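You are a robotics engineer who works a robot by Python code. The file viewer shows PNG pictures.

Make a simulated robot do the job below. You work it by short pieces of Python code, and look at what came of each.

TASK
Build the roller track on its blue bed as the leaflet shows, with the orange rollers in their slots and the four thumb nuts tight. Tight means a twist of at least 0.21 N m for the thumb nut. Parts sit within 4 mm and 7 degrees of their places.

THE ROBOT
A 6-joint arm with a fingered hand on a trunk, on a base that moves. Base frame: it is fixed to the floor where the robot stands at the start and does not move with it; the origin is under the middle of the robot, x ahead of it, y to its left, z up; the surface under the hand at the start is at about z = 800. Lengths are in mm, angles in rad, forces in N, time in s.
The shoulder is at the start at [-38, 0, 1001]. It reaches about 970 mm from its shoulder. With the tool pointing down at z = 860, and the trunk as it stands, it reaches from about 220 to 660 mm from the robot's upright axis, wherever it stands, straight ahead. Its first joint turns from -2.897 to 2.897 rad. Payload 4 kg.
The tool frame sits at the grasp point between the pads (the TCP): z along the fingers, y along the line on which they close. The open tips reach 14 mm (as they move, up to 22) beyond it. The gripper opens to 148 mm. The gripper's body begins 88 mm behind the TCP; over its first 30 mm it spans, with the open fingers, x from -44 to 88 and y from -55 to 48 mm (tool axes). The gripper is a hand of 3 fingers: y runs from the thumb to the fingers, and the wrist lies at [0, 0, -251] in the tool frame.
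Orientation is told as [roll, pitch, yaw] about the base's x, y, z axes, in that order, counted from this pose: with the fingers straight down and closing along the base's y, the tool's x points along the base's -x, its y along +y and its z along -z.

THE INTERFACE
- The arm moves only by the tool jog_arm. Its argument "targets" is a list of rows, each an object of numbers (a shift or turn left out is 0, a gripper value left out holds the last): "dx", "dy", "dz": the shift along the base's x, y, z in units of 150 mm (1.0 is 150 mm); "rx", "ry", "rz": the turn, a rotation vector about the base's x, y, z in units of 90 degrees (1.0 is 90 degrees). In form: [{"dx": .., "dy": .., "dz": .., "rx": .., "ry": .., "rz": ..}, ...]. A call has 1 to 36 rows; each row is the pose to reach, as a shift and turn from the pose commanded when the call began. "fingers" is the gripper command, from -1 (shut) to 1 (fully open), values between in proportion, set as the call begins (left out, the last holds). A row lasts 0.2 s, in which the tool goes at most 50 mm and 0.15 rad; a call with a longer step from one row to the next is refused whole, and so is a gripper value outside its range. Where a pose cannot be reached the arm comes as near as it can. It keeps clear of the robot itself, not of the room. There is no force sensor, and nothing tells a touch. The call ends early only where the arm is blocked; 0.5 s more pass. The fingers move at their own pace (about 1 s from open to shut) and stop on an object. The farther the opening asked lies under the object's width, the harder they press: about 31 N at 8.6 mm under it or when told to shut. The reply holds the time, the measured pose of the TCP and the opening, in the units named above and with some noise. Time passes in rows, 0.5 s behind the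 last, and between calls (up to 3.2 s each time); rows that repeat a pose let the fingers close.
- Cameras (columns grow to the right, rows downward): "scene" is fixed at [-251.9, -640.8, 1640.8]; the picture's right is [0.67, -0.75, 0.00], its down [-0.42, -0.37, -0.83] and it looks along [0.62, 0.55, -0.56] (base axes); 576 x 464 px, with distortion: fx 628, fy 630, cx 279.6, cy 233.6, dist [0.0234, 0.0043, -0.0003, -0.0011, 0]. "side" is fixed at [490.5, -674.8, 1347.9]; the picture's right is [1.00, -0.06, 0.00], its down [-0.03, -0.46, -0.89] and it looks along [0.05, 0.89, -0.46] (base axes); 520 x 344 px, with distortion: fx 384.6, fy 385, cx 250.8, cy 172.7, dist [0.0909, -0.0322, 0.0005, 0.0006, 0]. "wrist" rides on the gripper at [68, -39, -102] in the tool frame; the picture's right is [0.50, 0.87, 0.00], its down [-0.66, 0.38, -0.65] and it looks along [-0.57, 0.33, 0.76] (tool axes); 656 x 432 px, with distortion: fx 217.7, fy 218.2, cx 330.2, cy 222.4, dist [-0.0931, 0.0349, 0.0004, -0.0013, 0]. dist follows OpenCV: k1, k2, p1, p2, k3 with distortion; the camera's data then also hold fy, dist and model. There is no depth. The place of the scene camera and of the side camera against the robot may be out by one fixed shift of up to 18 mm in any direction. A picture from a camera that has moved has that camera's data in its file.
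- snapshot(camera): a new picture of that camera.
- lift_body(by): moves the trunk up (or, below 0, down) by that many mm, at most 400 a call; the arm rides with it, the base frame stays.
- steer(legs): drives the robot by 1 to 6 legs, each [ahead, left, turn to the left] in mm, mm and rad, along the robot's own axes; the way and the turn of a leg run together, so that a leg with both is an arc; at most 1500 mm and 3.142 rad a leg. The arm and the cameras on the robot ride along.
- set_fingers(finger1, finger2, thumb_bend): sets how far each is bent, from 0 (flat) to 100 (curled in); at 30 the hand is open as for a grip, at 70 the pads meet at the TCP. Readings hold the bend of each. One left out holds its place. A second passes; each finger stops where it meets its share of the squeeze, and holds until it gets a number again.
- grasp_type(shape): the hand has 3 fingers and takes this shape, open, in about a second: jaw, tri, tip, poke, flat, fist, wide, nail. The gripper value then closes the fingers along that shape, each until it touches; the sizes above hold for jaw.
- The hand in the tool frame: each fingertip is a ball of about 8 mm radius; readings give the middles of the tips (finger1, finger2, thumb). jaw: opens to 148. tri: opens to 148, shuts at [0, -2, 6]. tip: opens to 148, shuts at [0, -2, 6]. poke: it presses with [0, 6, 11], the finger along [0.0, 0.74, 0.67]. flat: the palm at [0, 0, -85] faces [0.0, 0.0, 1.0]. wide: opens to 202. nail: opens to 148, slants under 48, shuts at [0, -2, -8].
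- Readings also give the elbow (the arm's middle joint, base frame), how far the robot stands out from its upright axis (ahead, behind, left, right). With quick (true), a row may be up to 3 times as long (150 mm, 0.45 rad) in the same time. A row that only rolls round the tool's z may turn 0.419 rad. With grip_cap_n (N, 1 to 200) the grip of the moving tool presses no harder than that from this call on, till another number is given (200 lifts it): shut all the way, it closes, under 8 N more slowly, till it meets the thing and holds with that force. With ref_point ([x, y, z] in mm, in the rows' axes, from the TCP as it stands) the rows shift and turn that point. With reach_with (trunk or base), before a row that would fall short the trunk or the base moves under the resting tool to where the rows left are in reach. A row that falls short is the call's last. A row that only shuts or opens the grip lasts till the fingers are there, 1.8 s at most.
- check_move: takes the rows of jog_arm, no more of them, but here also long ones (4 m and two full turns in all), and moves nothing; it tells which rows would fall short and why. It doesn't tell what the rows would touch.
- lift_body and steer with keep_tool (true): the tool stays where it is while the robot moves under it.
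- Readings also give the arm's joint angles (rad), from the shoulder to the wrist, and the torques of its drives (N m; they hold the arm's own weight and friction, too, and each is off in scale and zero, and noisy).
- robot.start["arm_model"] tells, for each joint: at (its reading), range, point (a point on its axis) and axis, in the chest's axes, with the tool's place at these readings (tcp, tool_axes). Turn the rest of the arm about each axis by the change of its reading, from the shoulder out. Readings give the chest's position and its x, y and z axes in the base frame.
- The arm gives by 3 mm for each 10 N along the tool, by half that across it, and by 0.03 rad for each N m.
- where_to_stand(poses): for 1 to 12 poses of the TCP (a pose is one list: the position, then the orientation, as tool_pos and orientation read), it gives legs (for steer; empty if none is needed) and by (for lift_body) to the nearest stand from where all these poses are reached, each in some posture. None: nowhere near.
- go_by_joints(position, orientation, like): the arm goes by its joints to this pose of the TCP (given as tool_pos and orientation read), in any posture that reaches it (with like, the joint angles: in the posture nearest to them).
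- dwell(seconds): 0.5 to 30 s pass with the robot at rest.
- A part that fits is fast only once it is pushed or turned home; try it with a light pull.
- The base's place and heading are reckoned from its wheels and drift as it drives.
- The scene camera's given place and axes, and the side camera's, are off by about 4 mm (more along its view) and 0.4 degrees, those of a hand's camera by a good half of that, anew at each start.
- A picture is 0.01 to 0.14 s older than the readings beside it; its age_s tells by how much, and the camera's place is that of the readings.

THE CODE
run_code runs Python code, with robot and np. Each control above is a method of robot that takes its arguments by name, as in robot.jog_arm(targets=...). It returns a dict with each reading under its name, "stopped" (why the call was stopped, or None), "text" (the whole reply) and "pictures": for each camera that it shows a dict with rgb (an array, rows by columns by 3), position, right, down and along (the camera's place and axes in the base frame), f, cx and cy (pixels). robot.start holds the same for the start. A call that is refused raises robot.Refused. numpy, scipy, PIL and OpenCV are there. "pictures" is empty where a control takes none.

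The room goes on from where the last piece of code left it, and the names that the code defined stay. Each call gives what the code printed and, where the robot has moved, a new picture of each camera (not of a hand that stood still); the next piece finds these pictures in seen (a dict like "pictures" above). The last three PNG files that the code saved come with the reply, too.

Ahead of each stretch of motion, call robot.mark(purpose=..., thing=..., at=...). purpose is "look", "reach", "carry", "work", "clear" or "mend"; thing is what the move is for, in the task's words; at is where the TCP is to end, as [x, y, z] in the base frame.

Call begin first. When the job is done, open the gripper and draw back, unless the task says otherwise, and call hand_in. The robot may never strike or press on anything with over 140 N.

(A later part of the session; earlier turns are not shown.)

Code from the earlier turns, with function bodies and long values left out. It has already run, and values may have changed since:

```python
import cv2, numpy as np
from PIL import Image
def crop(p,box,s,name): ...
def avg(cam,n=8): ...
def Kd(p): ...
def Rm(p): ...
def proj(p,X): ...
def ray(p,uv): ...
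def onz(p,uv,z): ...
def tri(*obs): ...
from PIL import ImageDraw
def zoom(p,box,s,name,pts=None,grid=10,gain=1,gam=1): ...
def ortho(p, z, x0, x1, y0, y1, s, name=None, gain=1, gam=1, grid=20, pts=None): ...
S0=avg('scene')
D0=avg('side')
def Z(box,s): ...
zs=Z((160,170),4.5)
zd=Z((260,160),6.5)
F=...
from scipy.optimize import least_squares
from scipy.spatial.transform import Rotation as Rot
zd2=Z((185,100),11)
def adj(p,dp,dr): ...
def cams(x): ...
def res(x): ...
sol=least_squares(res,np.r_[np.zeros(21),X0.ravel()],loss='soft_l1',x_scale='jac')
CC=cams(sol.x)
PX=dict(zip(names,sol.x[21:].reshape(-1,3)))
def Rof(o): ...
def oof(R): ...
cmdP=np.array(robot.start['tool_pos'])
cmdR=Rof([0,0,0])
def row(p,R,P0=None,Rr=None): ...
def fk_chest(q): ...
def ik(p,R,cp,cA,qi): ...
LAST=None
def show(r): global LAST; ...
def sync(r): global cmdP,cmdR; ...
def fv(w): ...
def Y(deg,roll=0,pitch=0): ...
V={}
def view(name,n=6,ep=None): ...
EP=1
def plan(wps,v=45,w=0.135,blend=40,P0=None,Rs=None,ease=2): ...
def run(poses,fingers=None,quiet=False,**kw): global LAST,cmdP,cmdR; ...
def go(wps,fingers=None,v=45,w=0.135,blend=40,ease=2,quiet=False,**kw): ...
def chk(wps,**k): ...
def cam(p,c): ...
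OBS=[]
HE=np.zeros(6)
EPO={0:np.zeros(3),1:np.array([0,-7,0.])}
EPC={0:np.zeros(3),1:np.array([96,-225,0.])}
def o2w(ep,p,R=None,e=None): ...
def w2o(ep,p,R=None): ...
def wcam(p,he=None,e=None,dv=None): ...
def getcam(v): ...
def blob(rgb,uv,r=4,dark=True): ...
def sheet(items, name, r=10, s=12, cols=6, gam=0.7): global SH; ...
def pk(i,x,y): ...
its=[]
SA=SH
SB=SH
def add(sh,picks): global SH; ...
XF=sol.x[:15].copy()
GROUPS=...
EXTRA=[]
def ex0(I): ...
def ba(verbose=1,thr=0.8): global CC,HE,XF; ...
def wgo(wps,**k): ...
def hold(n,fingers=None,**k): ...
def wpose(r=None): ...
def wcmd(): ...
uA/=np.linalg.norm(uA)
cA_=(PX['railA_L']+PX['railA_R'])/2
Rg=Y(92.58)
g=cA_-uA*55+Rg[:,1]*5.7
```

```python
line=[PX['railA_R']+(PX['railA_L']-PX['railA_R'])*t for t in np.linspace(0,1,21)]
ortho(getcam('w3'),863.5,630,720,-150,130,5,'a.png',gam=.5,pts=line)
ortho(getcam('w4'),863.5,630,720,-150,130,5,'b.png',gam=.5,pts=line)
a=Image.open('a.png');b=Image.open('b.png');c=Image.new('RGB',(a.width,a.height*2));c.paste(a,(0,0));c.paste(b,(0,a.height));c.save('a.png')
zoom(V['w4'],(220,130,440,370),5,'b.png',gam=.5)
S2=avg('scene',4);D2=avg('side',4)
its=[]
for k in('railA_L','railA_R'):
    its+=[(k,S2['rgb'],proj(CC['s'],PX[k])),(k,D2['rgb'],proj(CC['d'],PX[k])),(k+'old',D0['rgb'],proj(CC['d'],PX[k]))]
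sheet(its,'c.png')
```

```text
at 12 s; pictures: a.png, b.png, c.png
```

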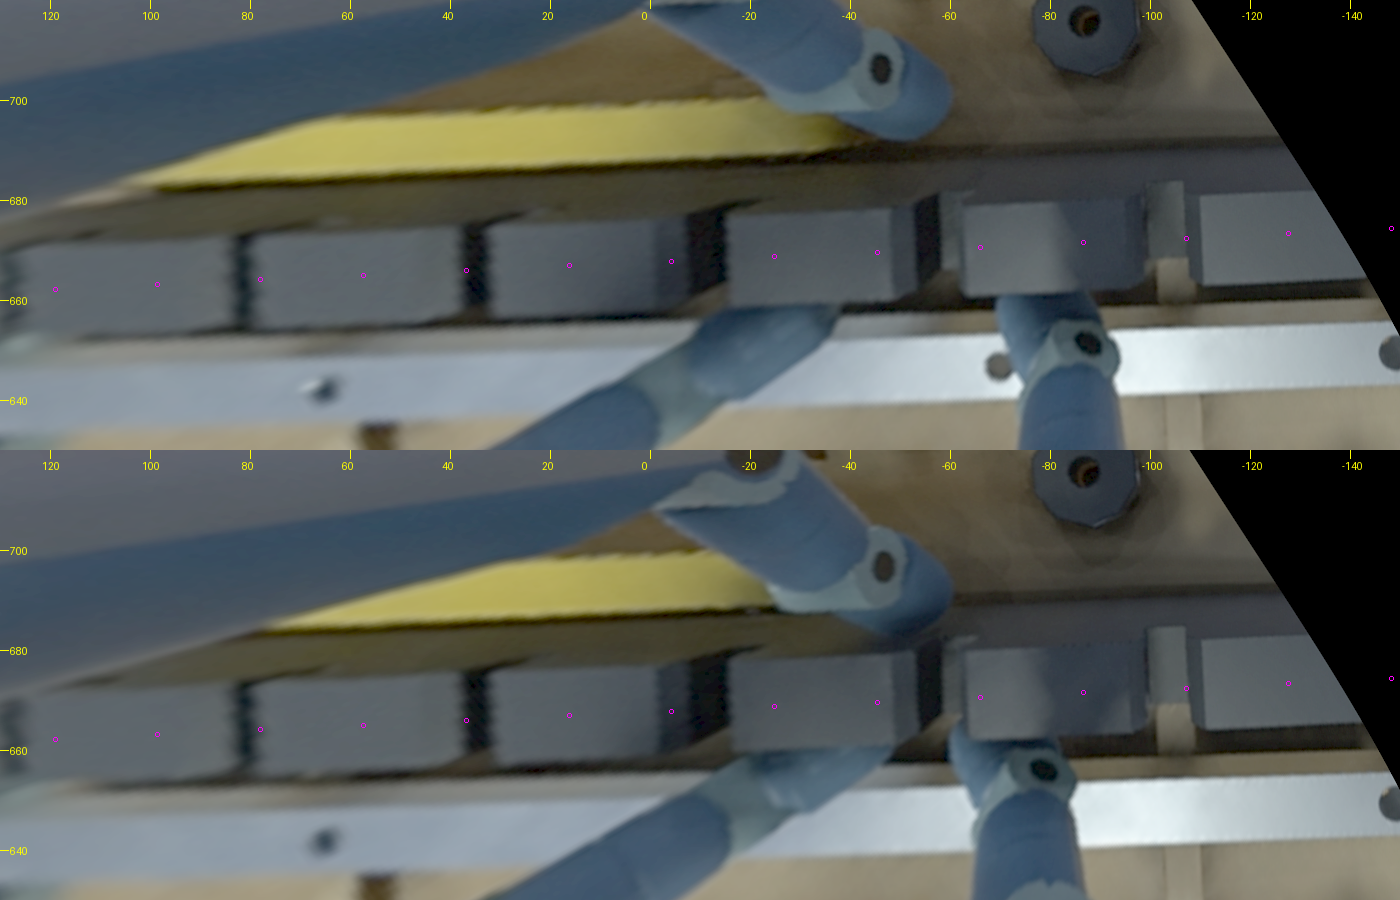

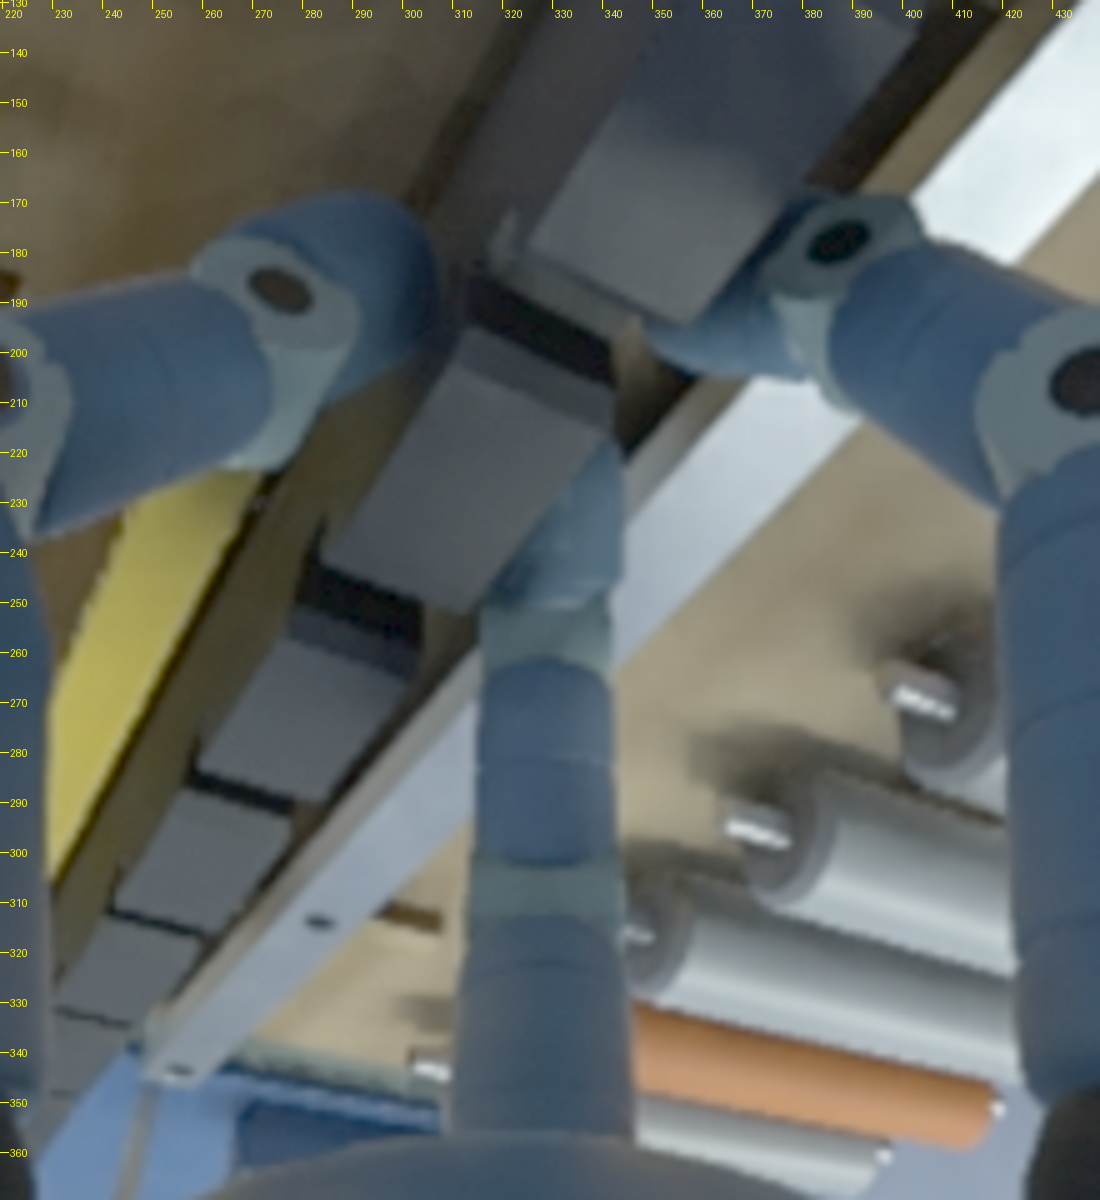

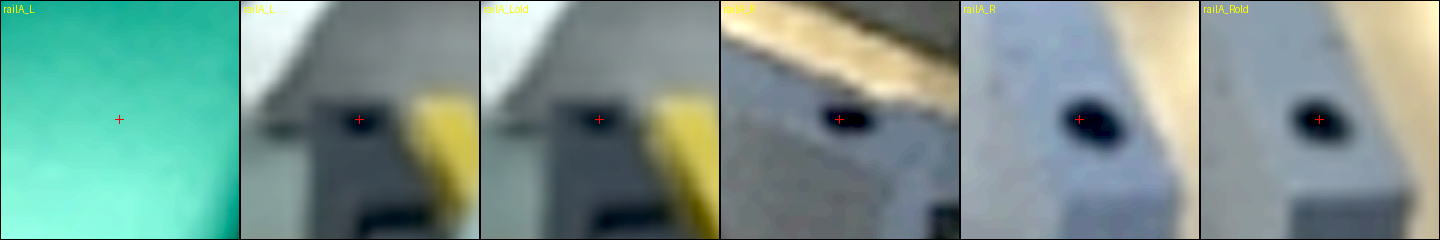

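```python
robot.mark(purpose='carry',thing='near side rail',at=[403,457,850])
Tg=wpose()
p,R=wcmd()
wgo([(p+[0,0,105],R)],v=25)
view('w5')
S2=avg('scene',4);D2=avg('side',4)
def moved(X,T0,T1):
    return (np.array(X)-T0[0])@T0[1]@T1[1].T+T1[0]
T1=wpose()
its=[]
for k in('railA_L','railA_R'):
    X=moved(PX[k],Tg,T1); print(X)
    its+=[(k,S2['rgb'],proj(CC['s'],X)),(k,D2['rgb'],proj(CC['d'],X))]
sheet(its,'c.png',r=15,s=12,cols=4)
ortho(getcam('w5'),968.5,630,720,-150,130,5,'a.png',gam=.5,pts=moved(line,Tg,T1))
```

```text
t 13.4 stopped: None | pos [662.4, -33.7, 953.9] ori [0.0, 0.002, 1.621] w 18.7 
  tips [[7.9, 7.1, 0.8], [-0.7, 6.6, 4.3], [0.4, -20.3, 6.1]] bend [71.0, 72.0, 63.0] 
  q [-0.326, 0.75, 0.0, 1.344, -0.044, 0.953, -2.838] tq [-0.88, -22.43, -1.26, -7.23, -0.22, -0.18, 0.22] 
  base [96.5, -225.8, -0.001] chest [53.4, -226.3, 1155.4] [0.995, 0.0018, -0.0996] travel [-300.0, 17.0] out [628.0, 260.0, 335.0, 260.0]
  err [ 0.6 -0.3  0.9] [-0.11 -0.01  0.1 ] rows 7
[658.87  222.403 968.857]
[ 677.371 -188.872  968.853]
at 13 s; pictures: scene, wrist, side, c.png, a.png
```

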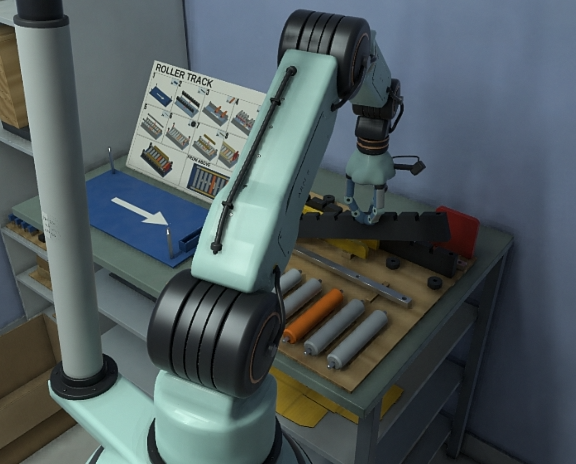

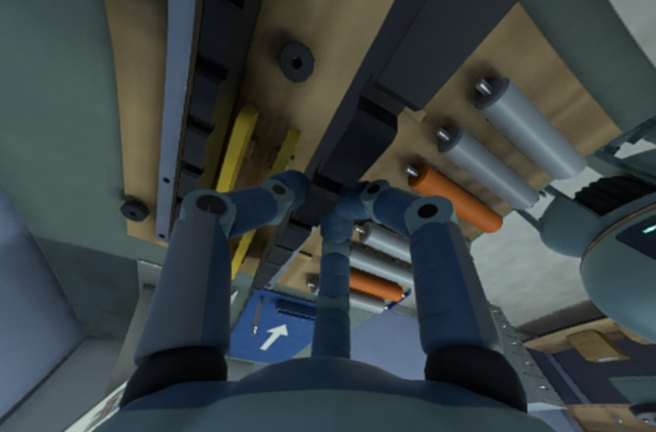

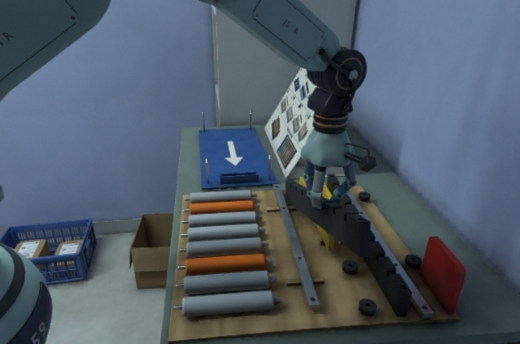

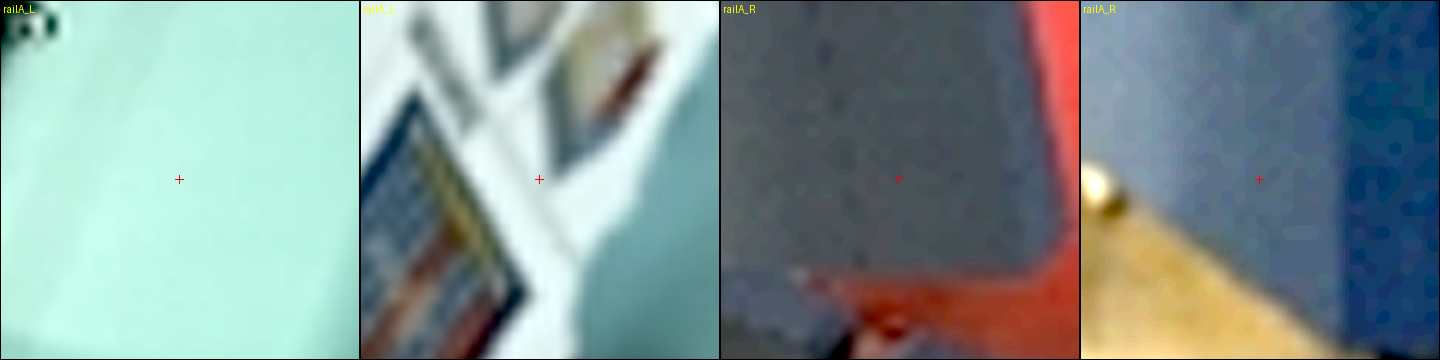

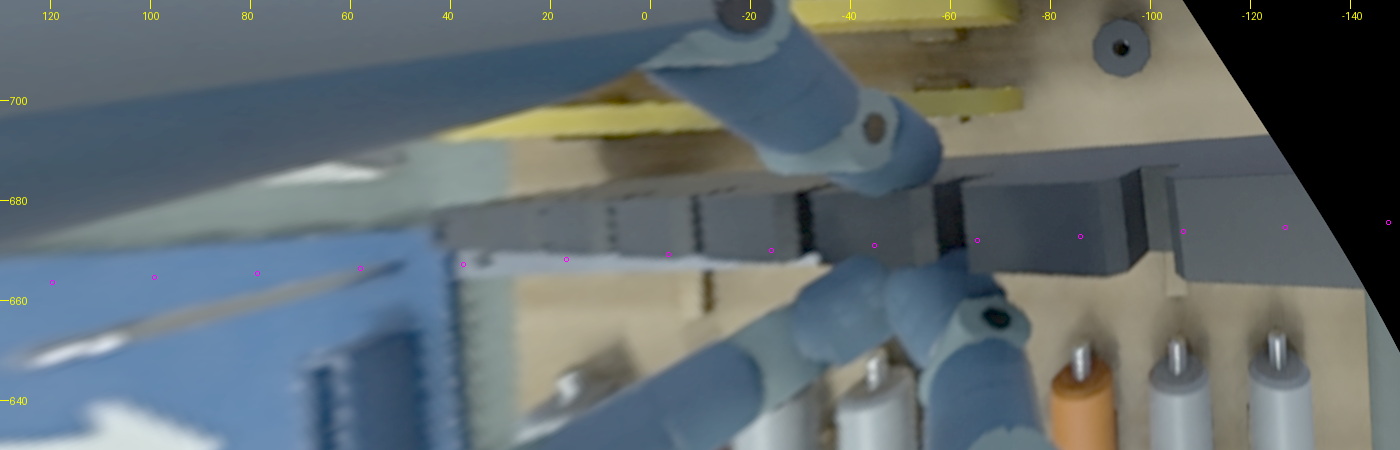

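```python
zoom(S2,(290,170,470,260),7,'a.png',gam=.55)
zoom(D2,(270,160,430,330),7,'b.png',gam=.55)
zoom(V['w5'],(220,60,440,350),4.5,'c.png',gam=.5)
```

```text
at 13 s; pictures: a.png, b.png, c.png
```

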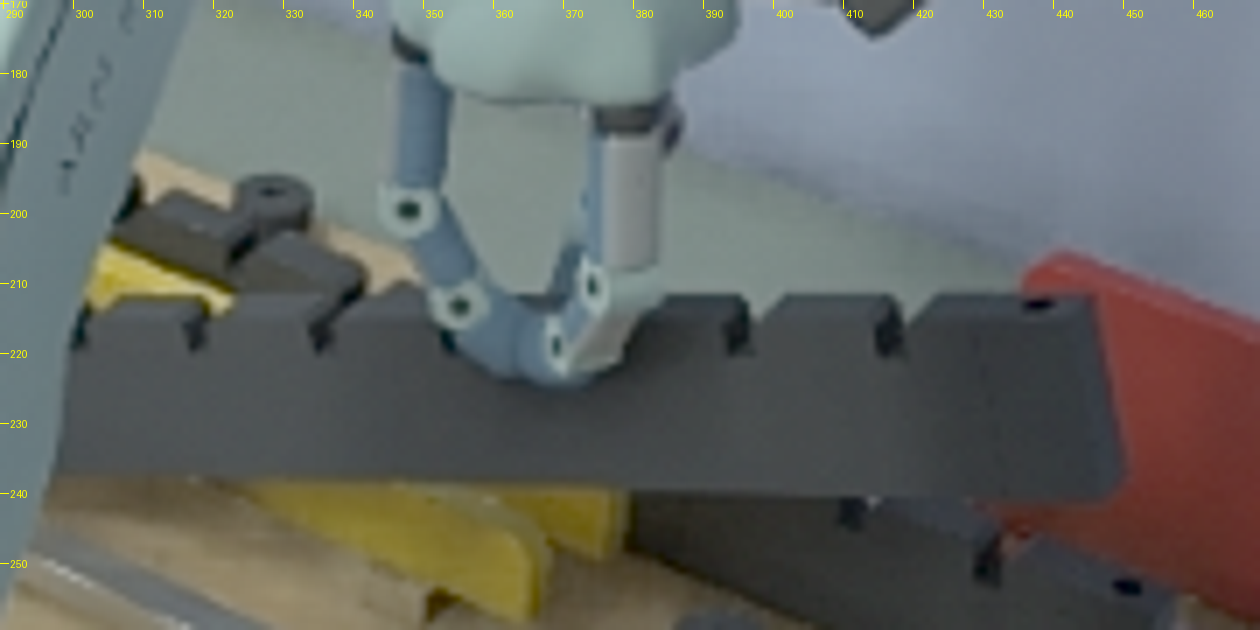

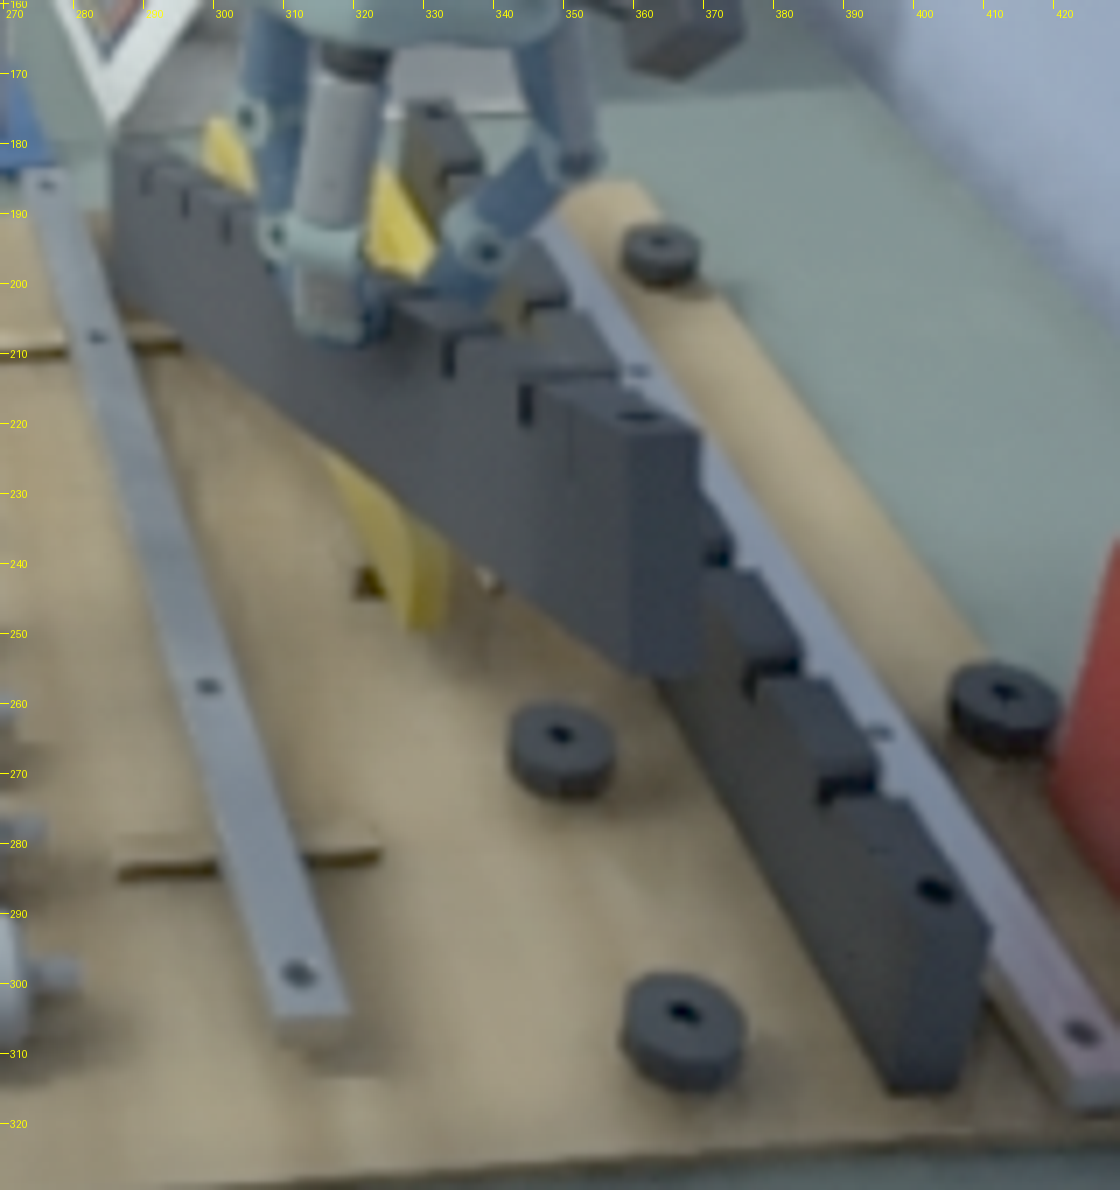

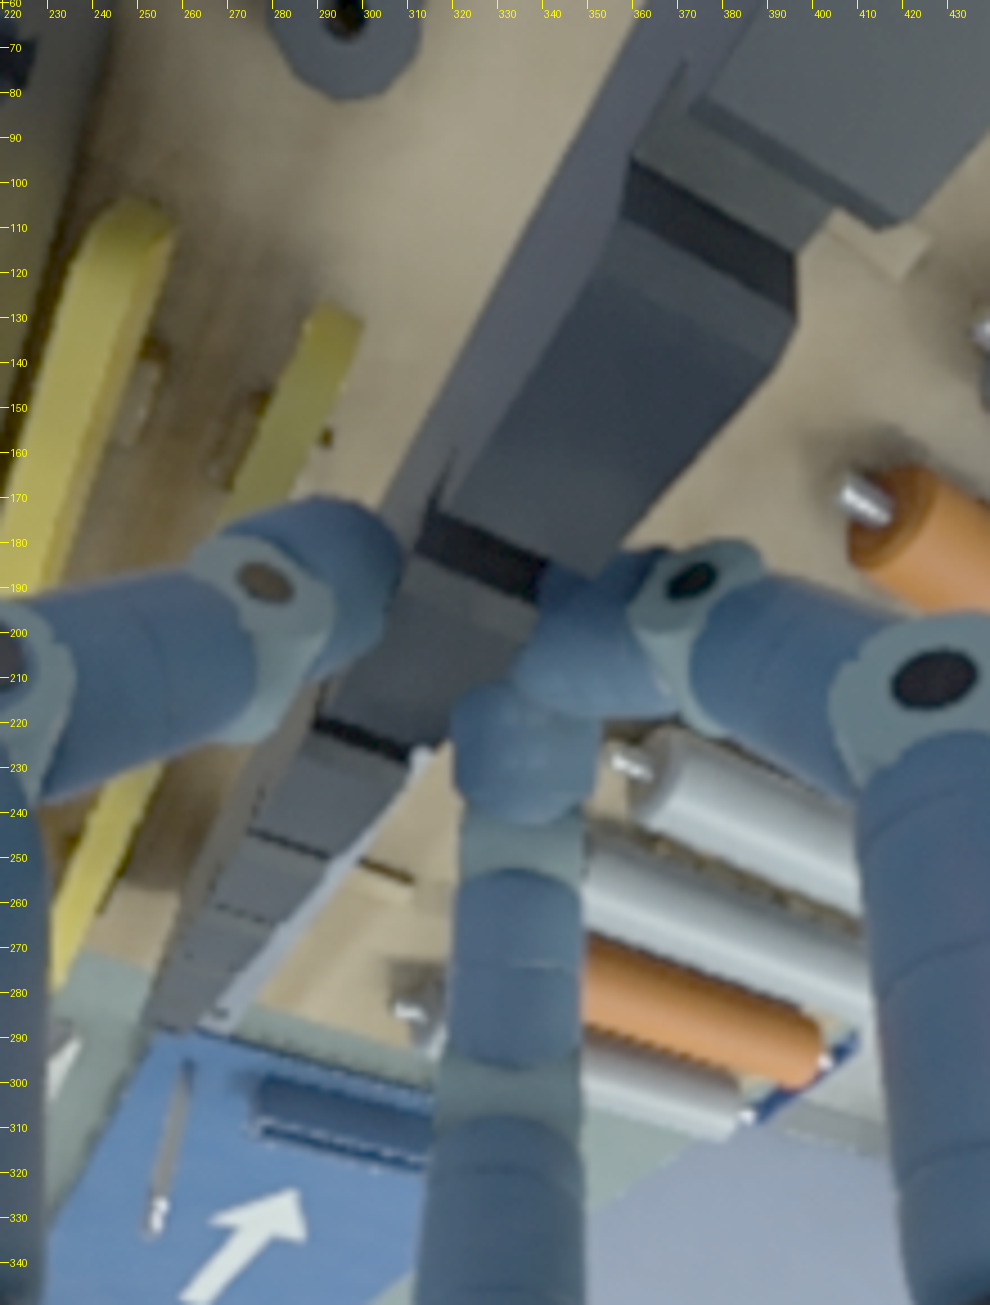

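```python
a=Z((290,170),7);b=Z((270,160),7);c=Z((220,60),4.5)
# rail model: origin top centre; axes like world (x across, y along, z up)
HL=217.
pts=[(CC['s'],[0,-205.8,0],a(1038,304)),(CC['d'],[0,-205.8,0],b(637,415)),
(CC['d'],[-9,-HL,0],b(625,437)),(CC['d'],[9,-HL,0],b(698,432)),(CC['d'],[-9,-HL,-55],b(632,675)),(CC['d'],[9,-HL,-55],b(700,672)),
(CC['s'],[-9,-HL,-55],a(1105,497)),(CC['s'],[9,-HL,-55],a(1127,472)),(CC['s'],[9,-HL,0],a(1094,295)),
(CC['d'],[-9,HL,0],b(112,141)),
(CC['s'],[-9,-164.5,-13],a(884,355)),(CC['s'],[-9,-117.5,-13],a(733,354)),(CC['s'],[-9,23.5,-13],a(320,351)),(CC['s'],[-9,70.5,-13],a(194,350)),
(getcam('w5'),[-9,-110.5,0],c(781,362)),(getcam('w5'),[-9,-124.5,0],c(890,209)),(getcam('w5'),[9,-124.5,0],c(705,95)),(getcam('w5'),[-9,-77.5,0],c(612,556)),(getcam('w5'),[9,-77.5,0],c(448,490))]
def fitpose(pts,x0,verbose=True):
    def f(x):
        R=Rot.from_euler('yxz',x[3:],degrees=True).as_matrix()
        return np.concatenate([proj(cm,R@np.array(m,float)+x[:3])-uv for cm,m,uv in pts])
    s=least_squares(f,x0,loss='soft_l1',f_scale=.6)
    if verbose: print(np.round(s.x,2),'\n',np.round(s.fun.reshape(-1,2),1).tolist())
    return s.x[:3],Rot.from_euler('yxz',s.x[3:],degrees=True).as_matrix()
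t_,R_=fitpose(pts,[668,10,940,0,-23,2.5])
for m in([-9,HL,-55],[9,HL,-55],[0,-55,-21]): print(R_@m+t_)
p,R=wpose(); print((np.array(LAST['fingertips'])@R.T+p-t_)@R_)
ortho(getcam('w5'),815,570,780,-230,270,3,'a.png',gam=.6)
ortho(cam(D2,'d'),815,570,780,-230,270,3,'b.png',gam=.6)
```

```text
[663.82  10.94 936.68   0.41 -19.54   6.97] 
 [[0.4, 0.4], [-0.0, 0.6], [-0.6, -0.2], [0.2, -0.5], [-0.8, 0.7], [0.6, -0.0], [-0.2, 1.1], [0.3, 0.4], [-0.1, -0.4], [-0.6, 0.2], [1.8, 1.2], [1.6, 1.1], [1.5, 0.8], [1.5, 0.7], [0.3, -2.3], [1.9, 2.2], [-1.7, -0.3], [-3.8, 2.3], [-0.2, 2.7]]
[631.914 194.545 812.315]
[649.786 196.687 812.195]
[670.814 -47.499 935.288]
[[-13.391 -59.491  -3.771]
 [-12.246 -50.275  -4.224]
 [ 14.515 -52.606  -6.769]]
at 13 s; pictures: a.png, b.png
```

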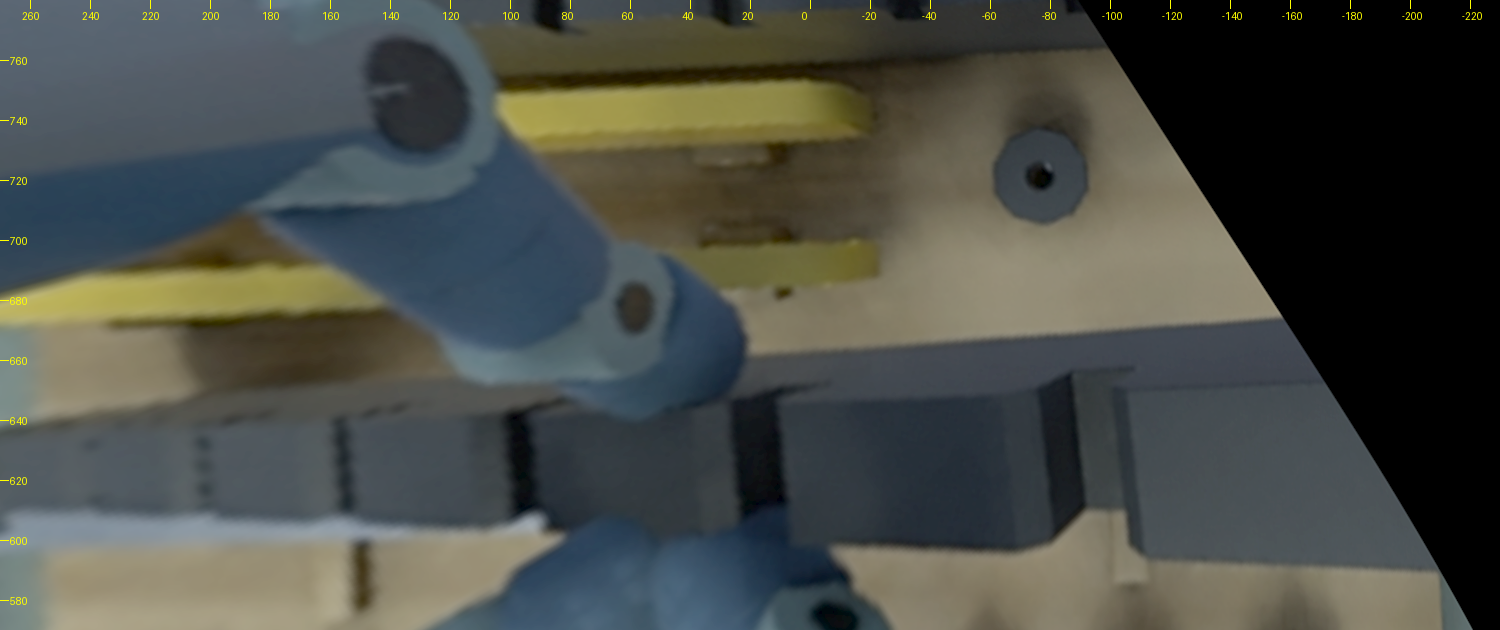

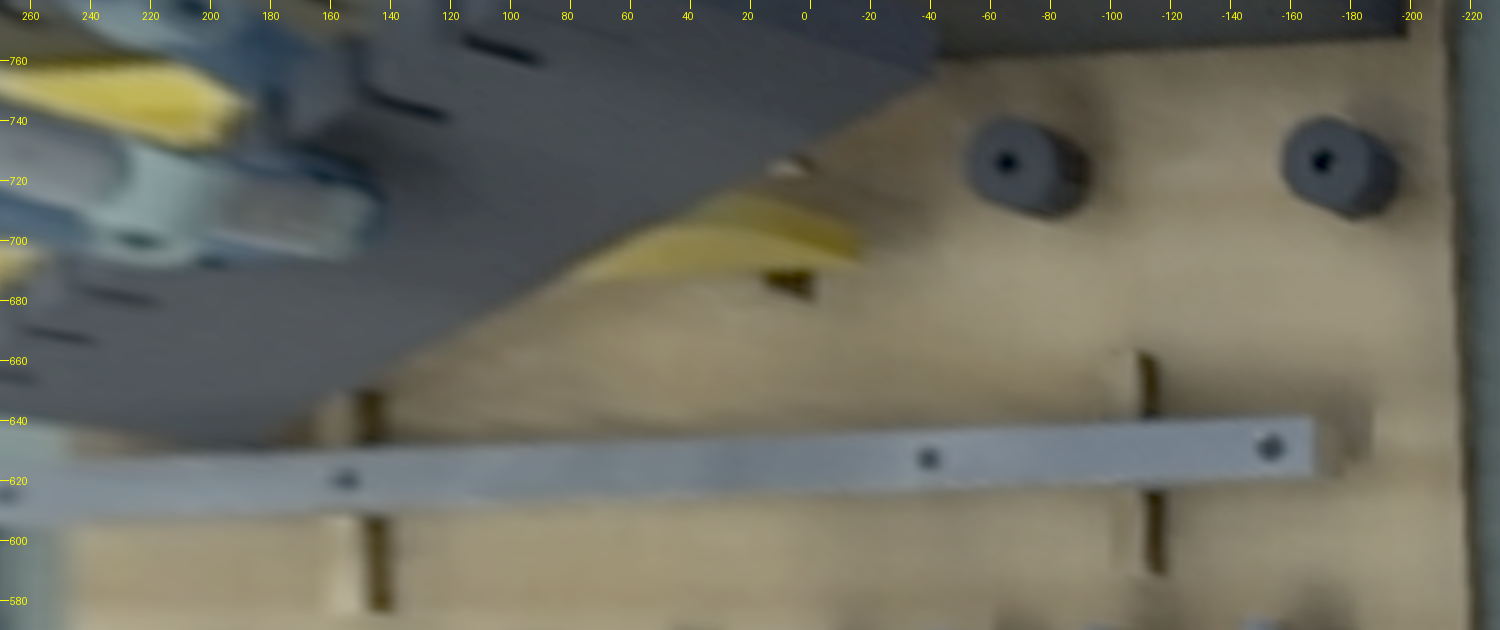

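```python
robot.mark(purpose='mend',thing='near side rail',at=[663,-39,862])
T0=wpose(); p,R=wcmd()
wgo([(p+[0.5,0,-33],Y(92.58-4.6))],v=8,w=0.02)
view('w6',3); S2=avg('scene',3);D2=avg('side',3)
zoom(S2,(290,170,470,280),7,'a.png',gam=.55)
zoom(D2,(270,160,430,330),7,'b.png',gam=.55)
```

```text
t 15.1 stopped: None | pos [664.3, -33.8, 919.4] ori [0.0, 0.0, 1.537] w 18.3 
  tips [[8.6, 6.5, 0.8], [-0.7, 6.6, 4.3], [0.4, -20.3, 6.1]] bend [70.0, 72.0, 63.0] 
  q [-0.323, 0.803, 0.0, 1.346, -0.042, 0.897, -2.758] tq [-1.47, -22.23, -1.28, -7.12, -0.18, -0.15, 0.19] 
  base [96.5, -225.8, -0.001] chest [53.4, -226.5, 1155.4] [0.995, 0.0018, -0.0995] travel [-300.0, 17.0] out [630.0, 260.0, 334.0, 260.0]
  err [ 2.  -0.4 -0.6] [ 0.    0.   -0.11] rows 7
at 15 s; pictures: scene, wrist, side, a.png, b.png
```

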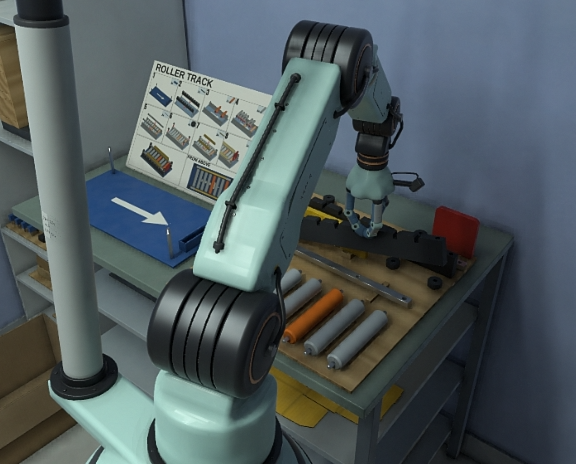

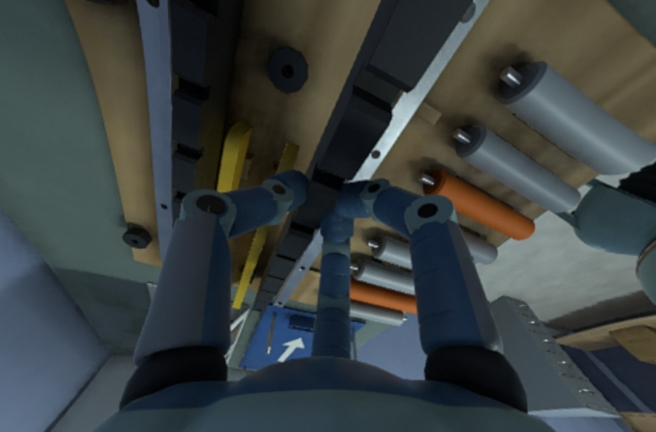

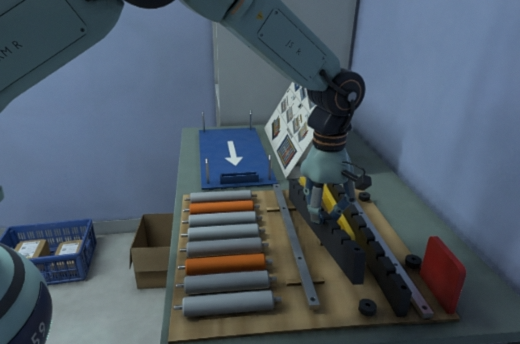

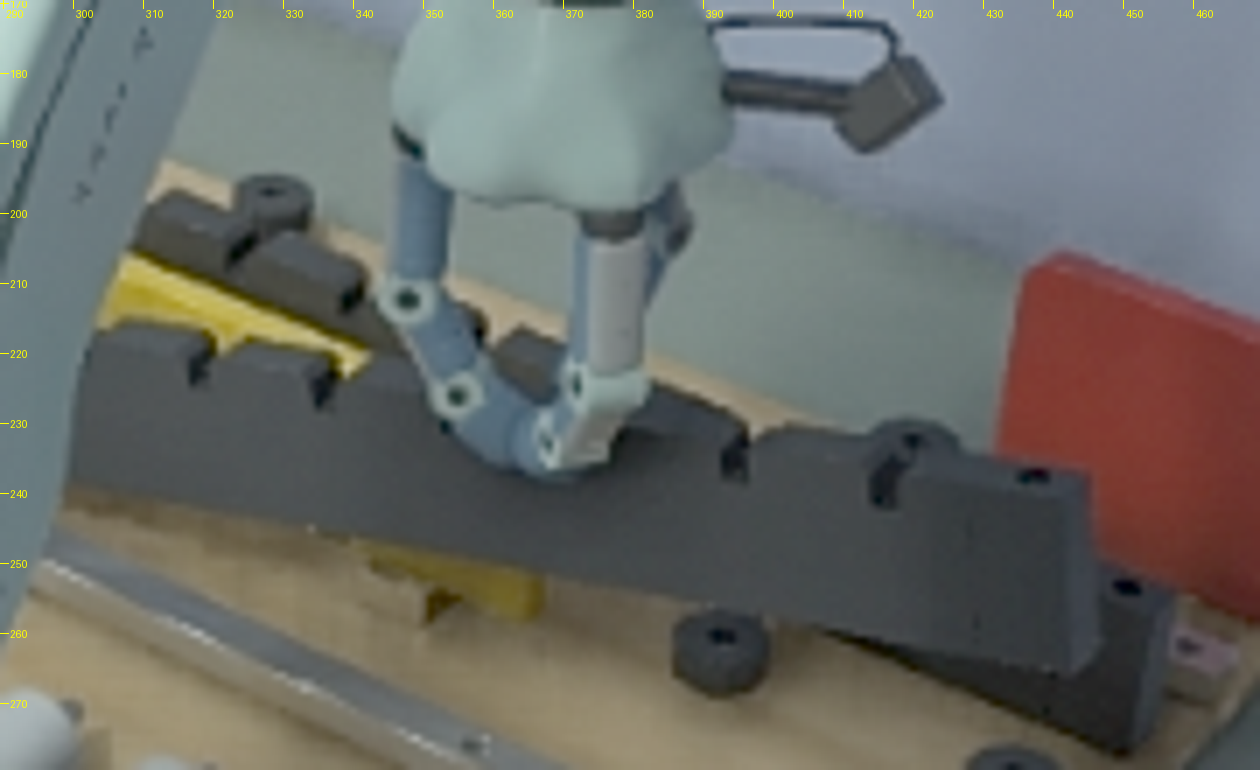

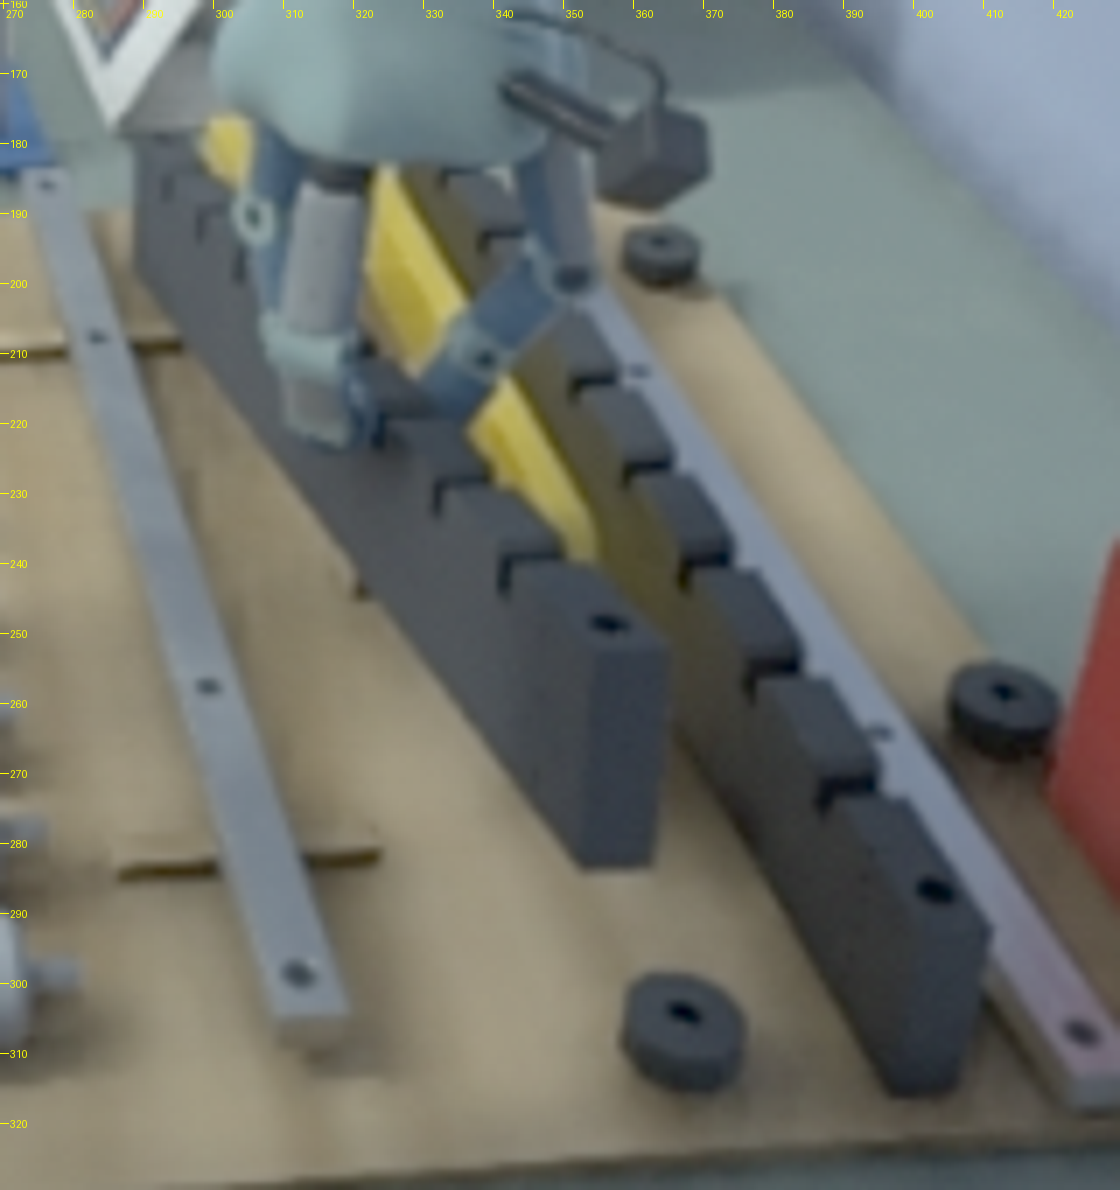

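```python
pts=[(CC['s'],[0,-205.8,0],a(1033,475)),(CC['d'],[0,-205.8,0],b(608,623)),
(CC['d'],[-9,-HL,0],b(592,654)),(CC['d'],[9,-HL,0],b(668,648)),(CC['d'],[-9,-HL,-55],b(580,868)),(CC['d'],[9,-HL,-55],b(653,864)),
(CC['s'],[-9,-HL,-55],a(1068,675)),(CC['s'],[9,-HL,0],a(1090,470)),
(CC['d'],[-9,HL,0],b(134,133)),(CC['d'],[-9,HL,-55],b(136,270)),(CC['d'],[0,205.8,0],b(163,138))]
t_,R_=fitpose(pts,[668,10,940,0,-23,2.5])
for m in([-9,HL,-55],[9,HL,-55],[0,-55,-21]): print(R_@m+t_)
p,R=wpose(); print((np.array(LAST['fingertips'])@R.T+p-t_)@R_)
M=np.array([[s*9,y,0] for s in(-1,1) for y in np.arange(-200,218,12)])
zoom(V['w6'],(220,40,460,370),4,'c.png',gam=.5,pts=proj(getcam('w6'),M@R_.T+t_))
```

```text
[668.3   11.63 910.04   1.12 -12.46   4.79] 
 [[0.1, 0.3], [0.1, 0.2], [-0.2, -0.7], [0.0, -0.5], [-0.1, 0.6], [0.3, 0.3], [0.1, -0.1], [-0.5, -0.1], [0.1, -0.2], [-0.4, -0.1], [0.3, 0.1]]
[641.572 210.159 809.712]
[659.512 211.585 809.368]
[672.753 -46.439 901.399]
[[-13.883 -58.928  -4.52 ]
 [-12.834 -49.146  -5.924]
 [ 13.785 -52.988  -8.095]]
at 15 s; pictures: c.png
```

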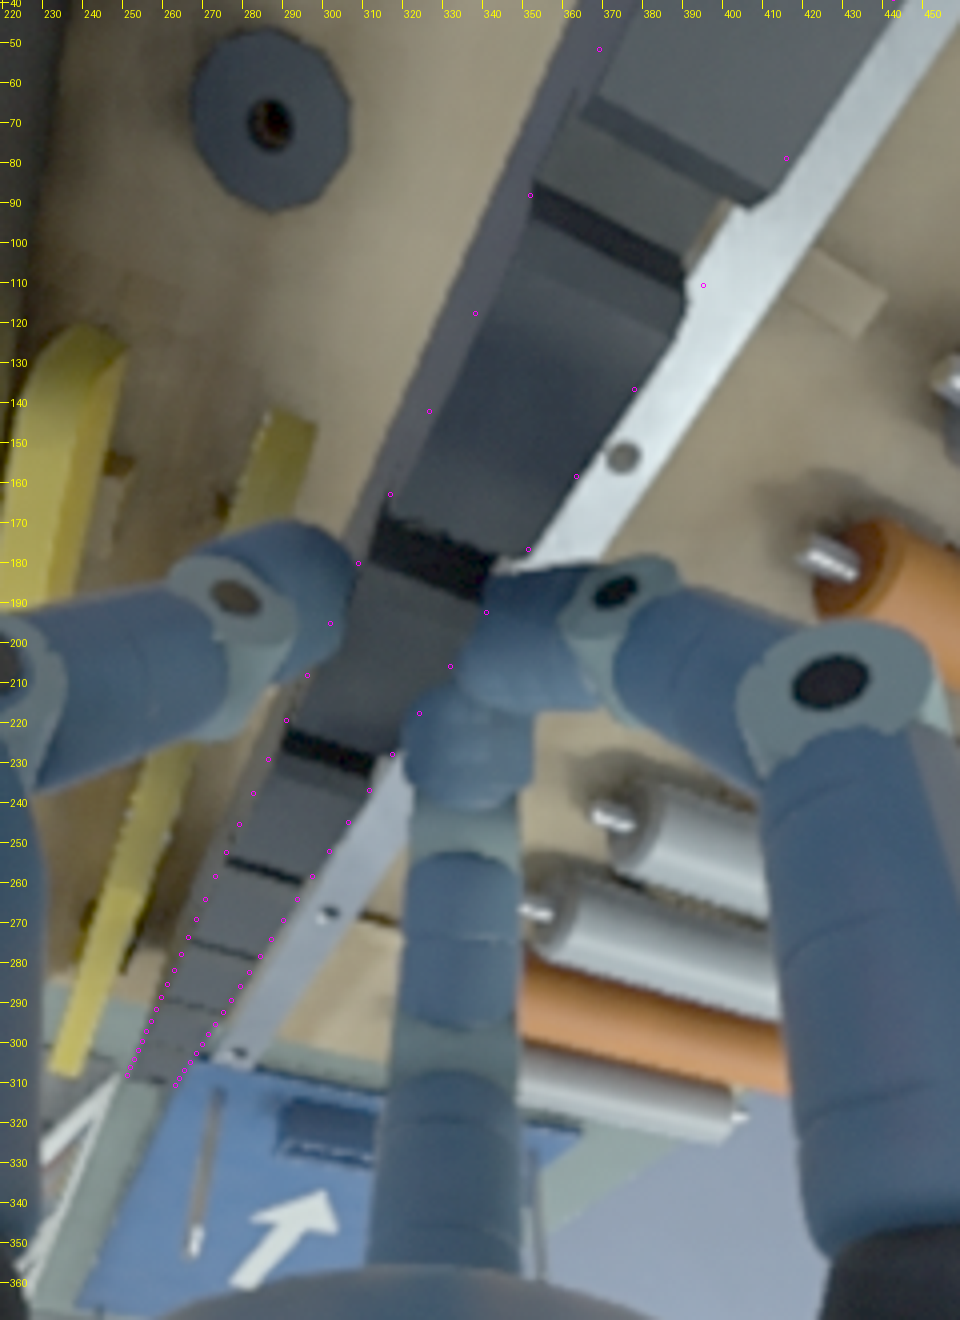

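```python
p,R=wcmd()
wgo([(p+[-1,0,-19],Y(92.58-7.1))],v=5,w=0.012)
view('w7',3); S2=avg('scene',3);D2=avg('side',3)
ortho(getcam('w7'),812,610,730,-130,260,3.7,'a.png',gam=.55)
zoom(S2,(290,190,470,300),7,'c.png',gam=.55)
zoom(D2,(270,160,430,330),7,'b.png',gam=.55)
```

```text
t 16.8 stopped: None | pos [661.1, -34.7, 902.0] ori [0.002, -0.001, 1.493] w 18.2 
  tips [[8.6, 6.5, 0.8], [-0.2, 7.4, 4.1], [0.4, -20.3, 6.1]] bend [70.0, 72.0, 63.0] 
  q [-0.321, 0.833, 0.0, 1.349, -0.04, 0.869, -2.717] tq [-0.92, -22.08, -1.17, -6.87, -0.13, -0.25, 0.13] 
  base [96.5, -225.8, -0.001] chest [53.3, -226.5, 1155.4] [0.995, 0.0018, -0.0994] travel [-300.0, 17.0] out [629.0, 260.0, 334.0, 260.0]
  err [-0.2 -1.3  1. ] [ 0.07  0.11 -0.13] rows 6
at 17 s; pictures: scene, wrist, side, a.png, c.png, b.png
```

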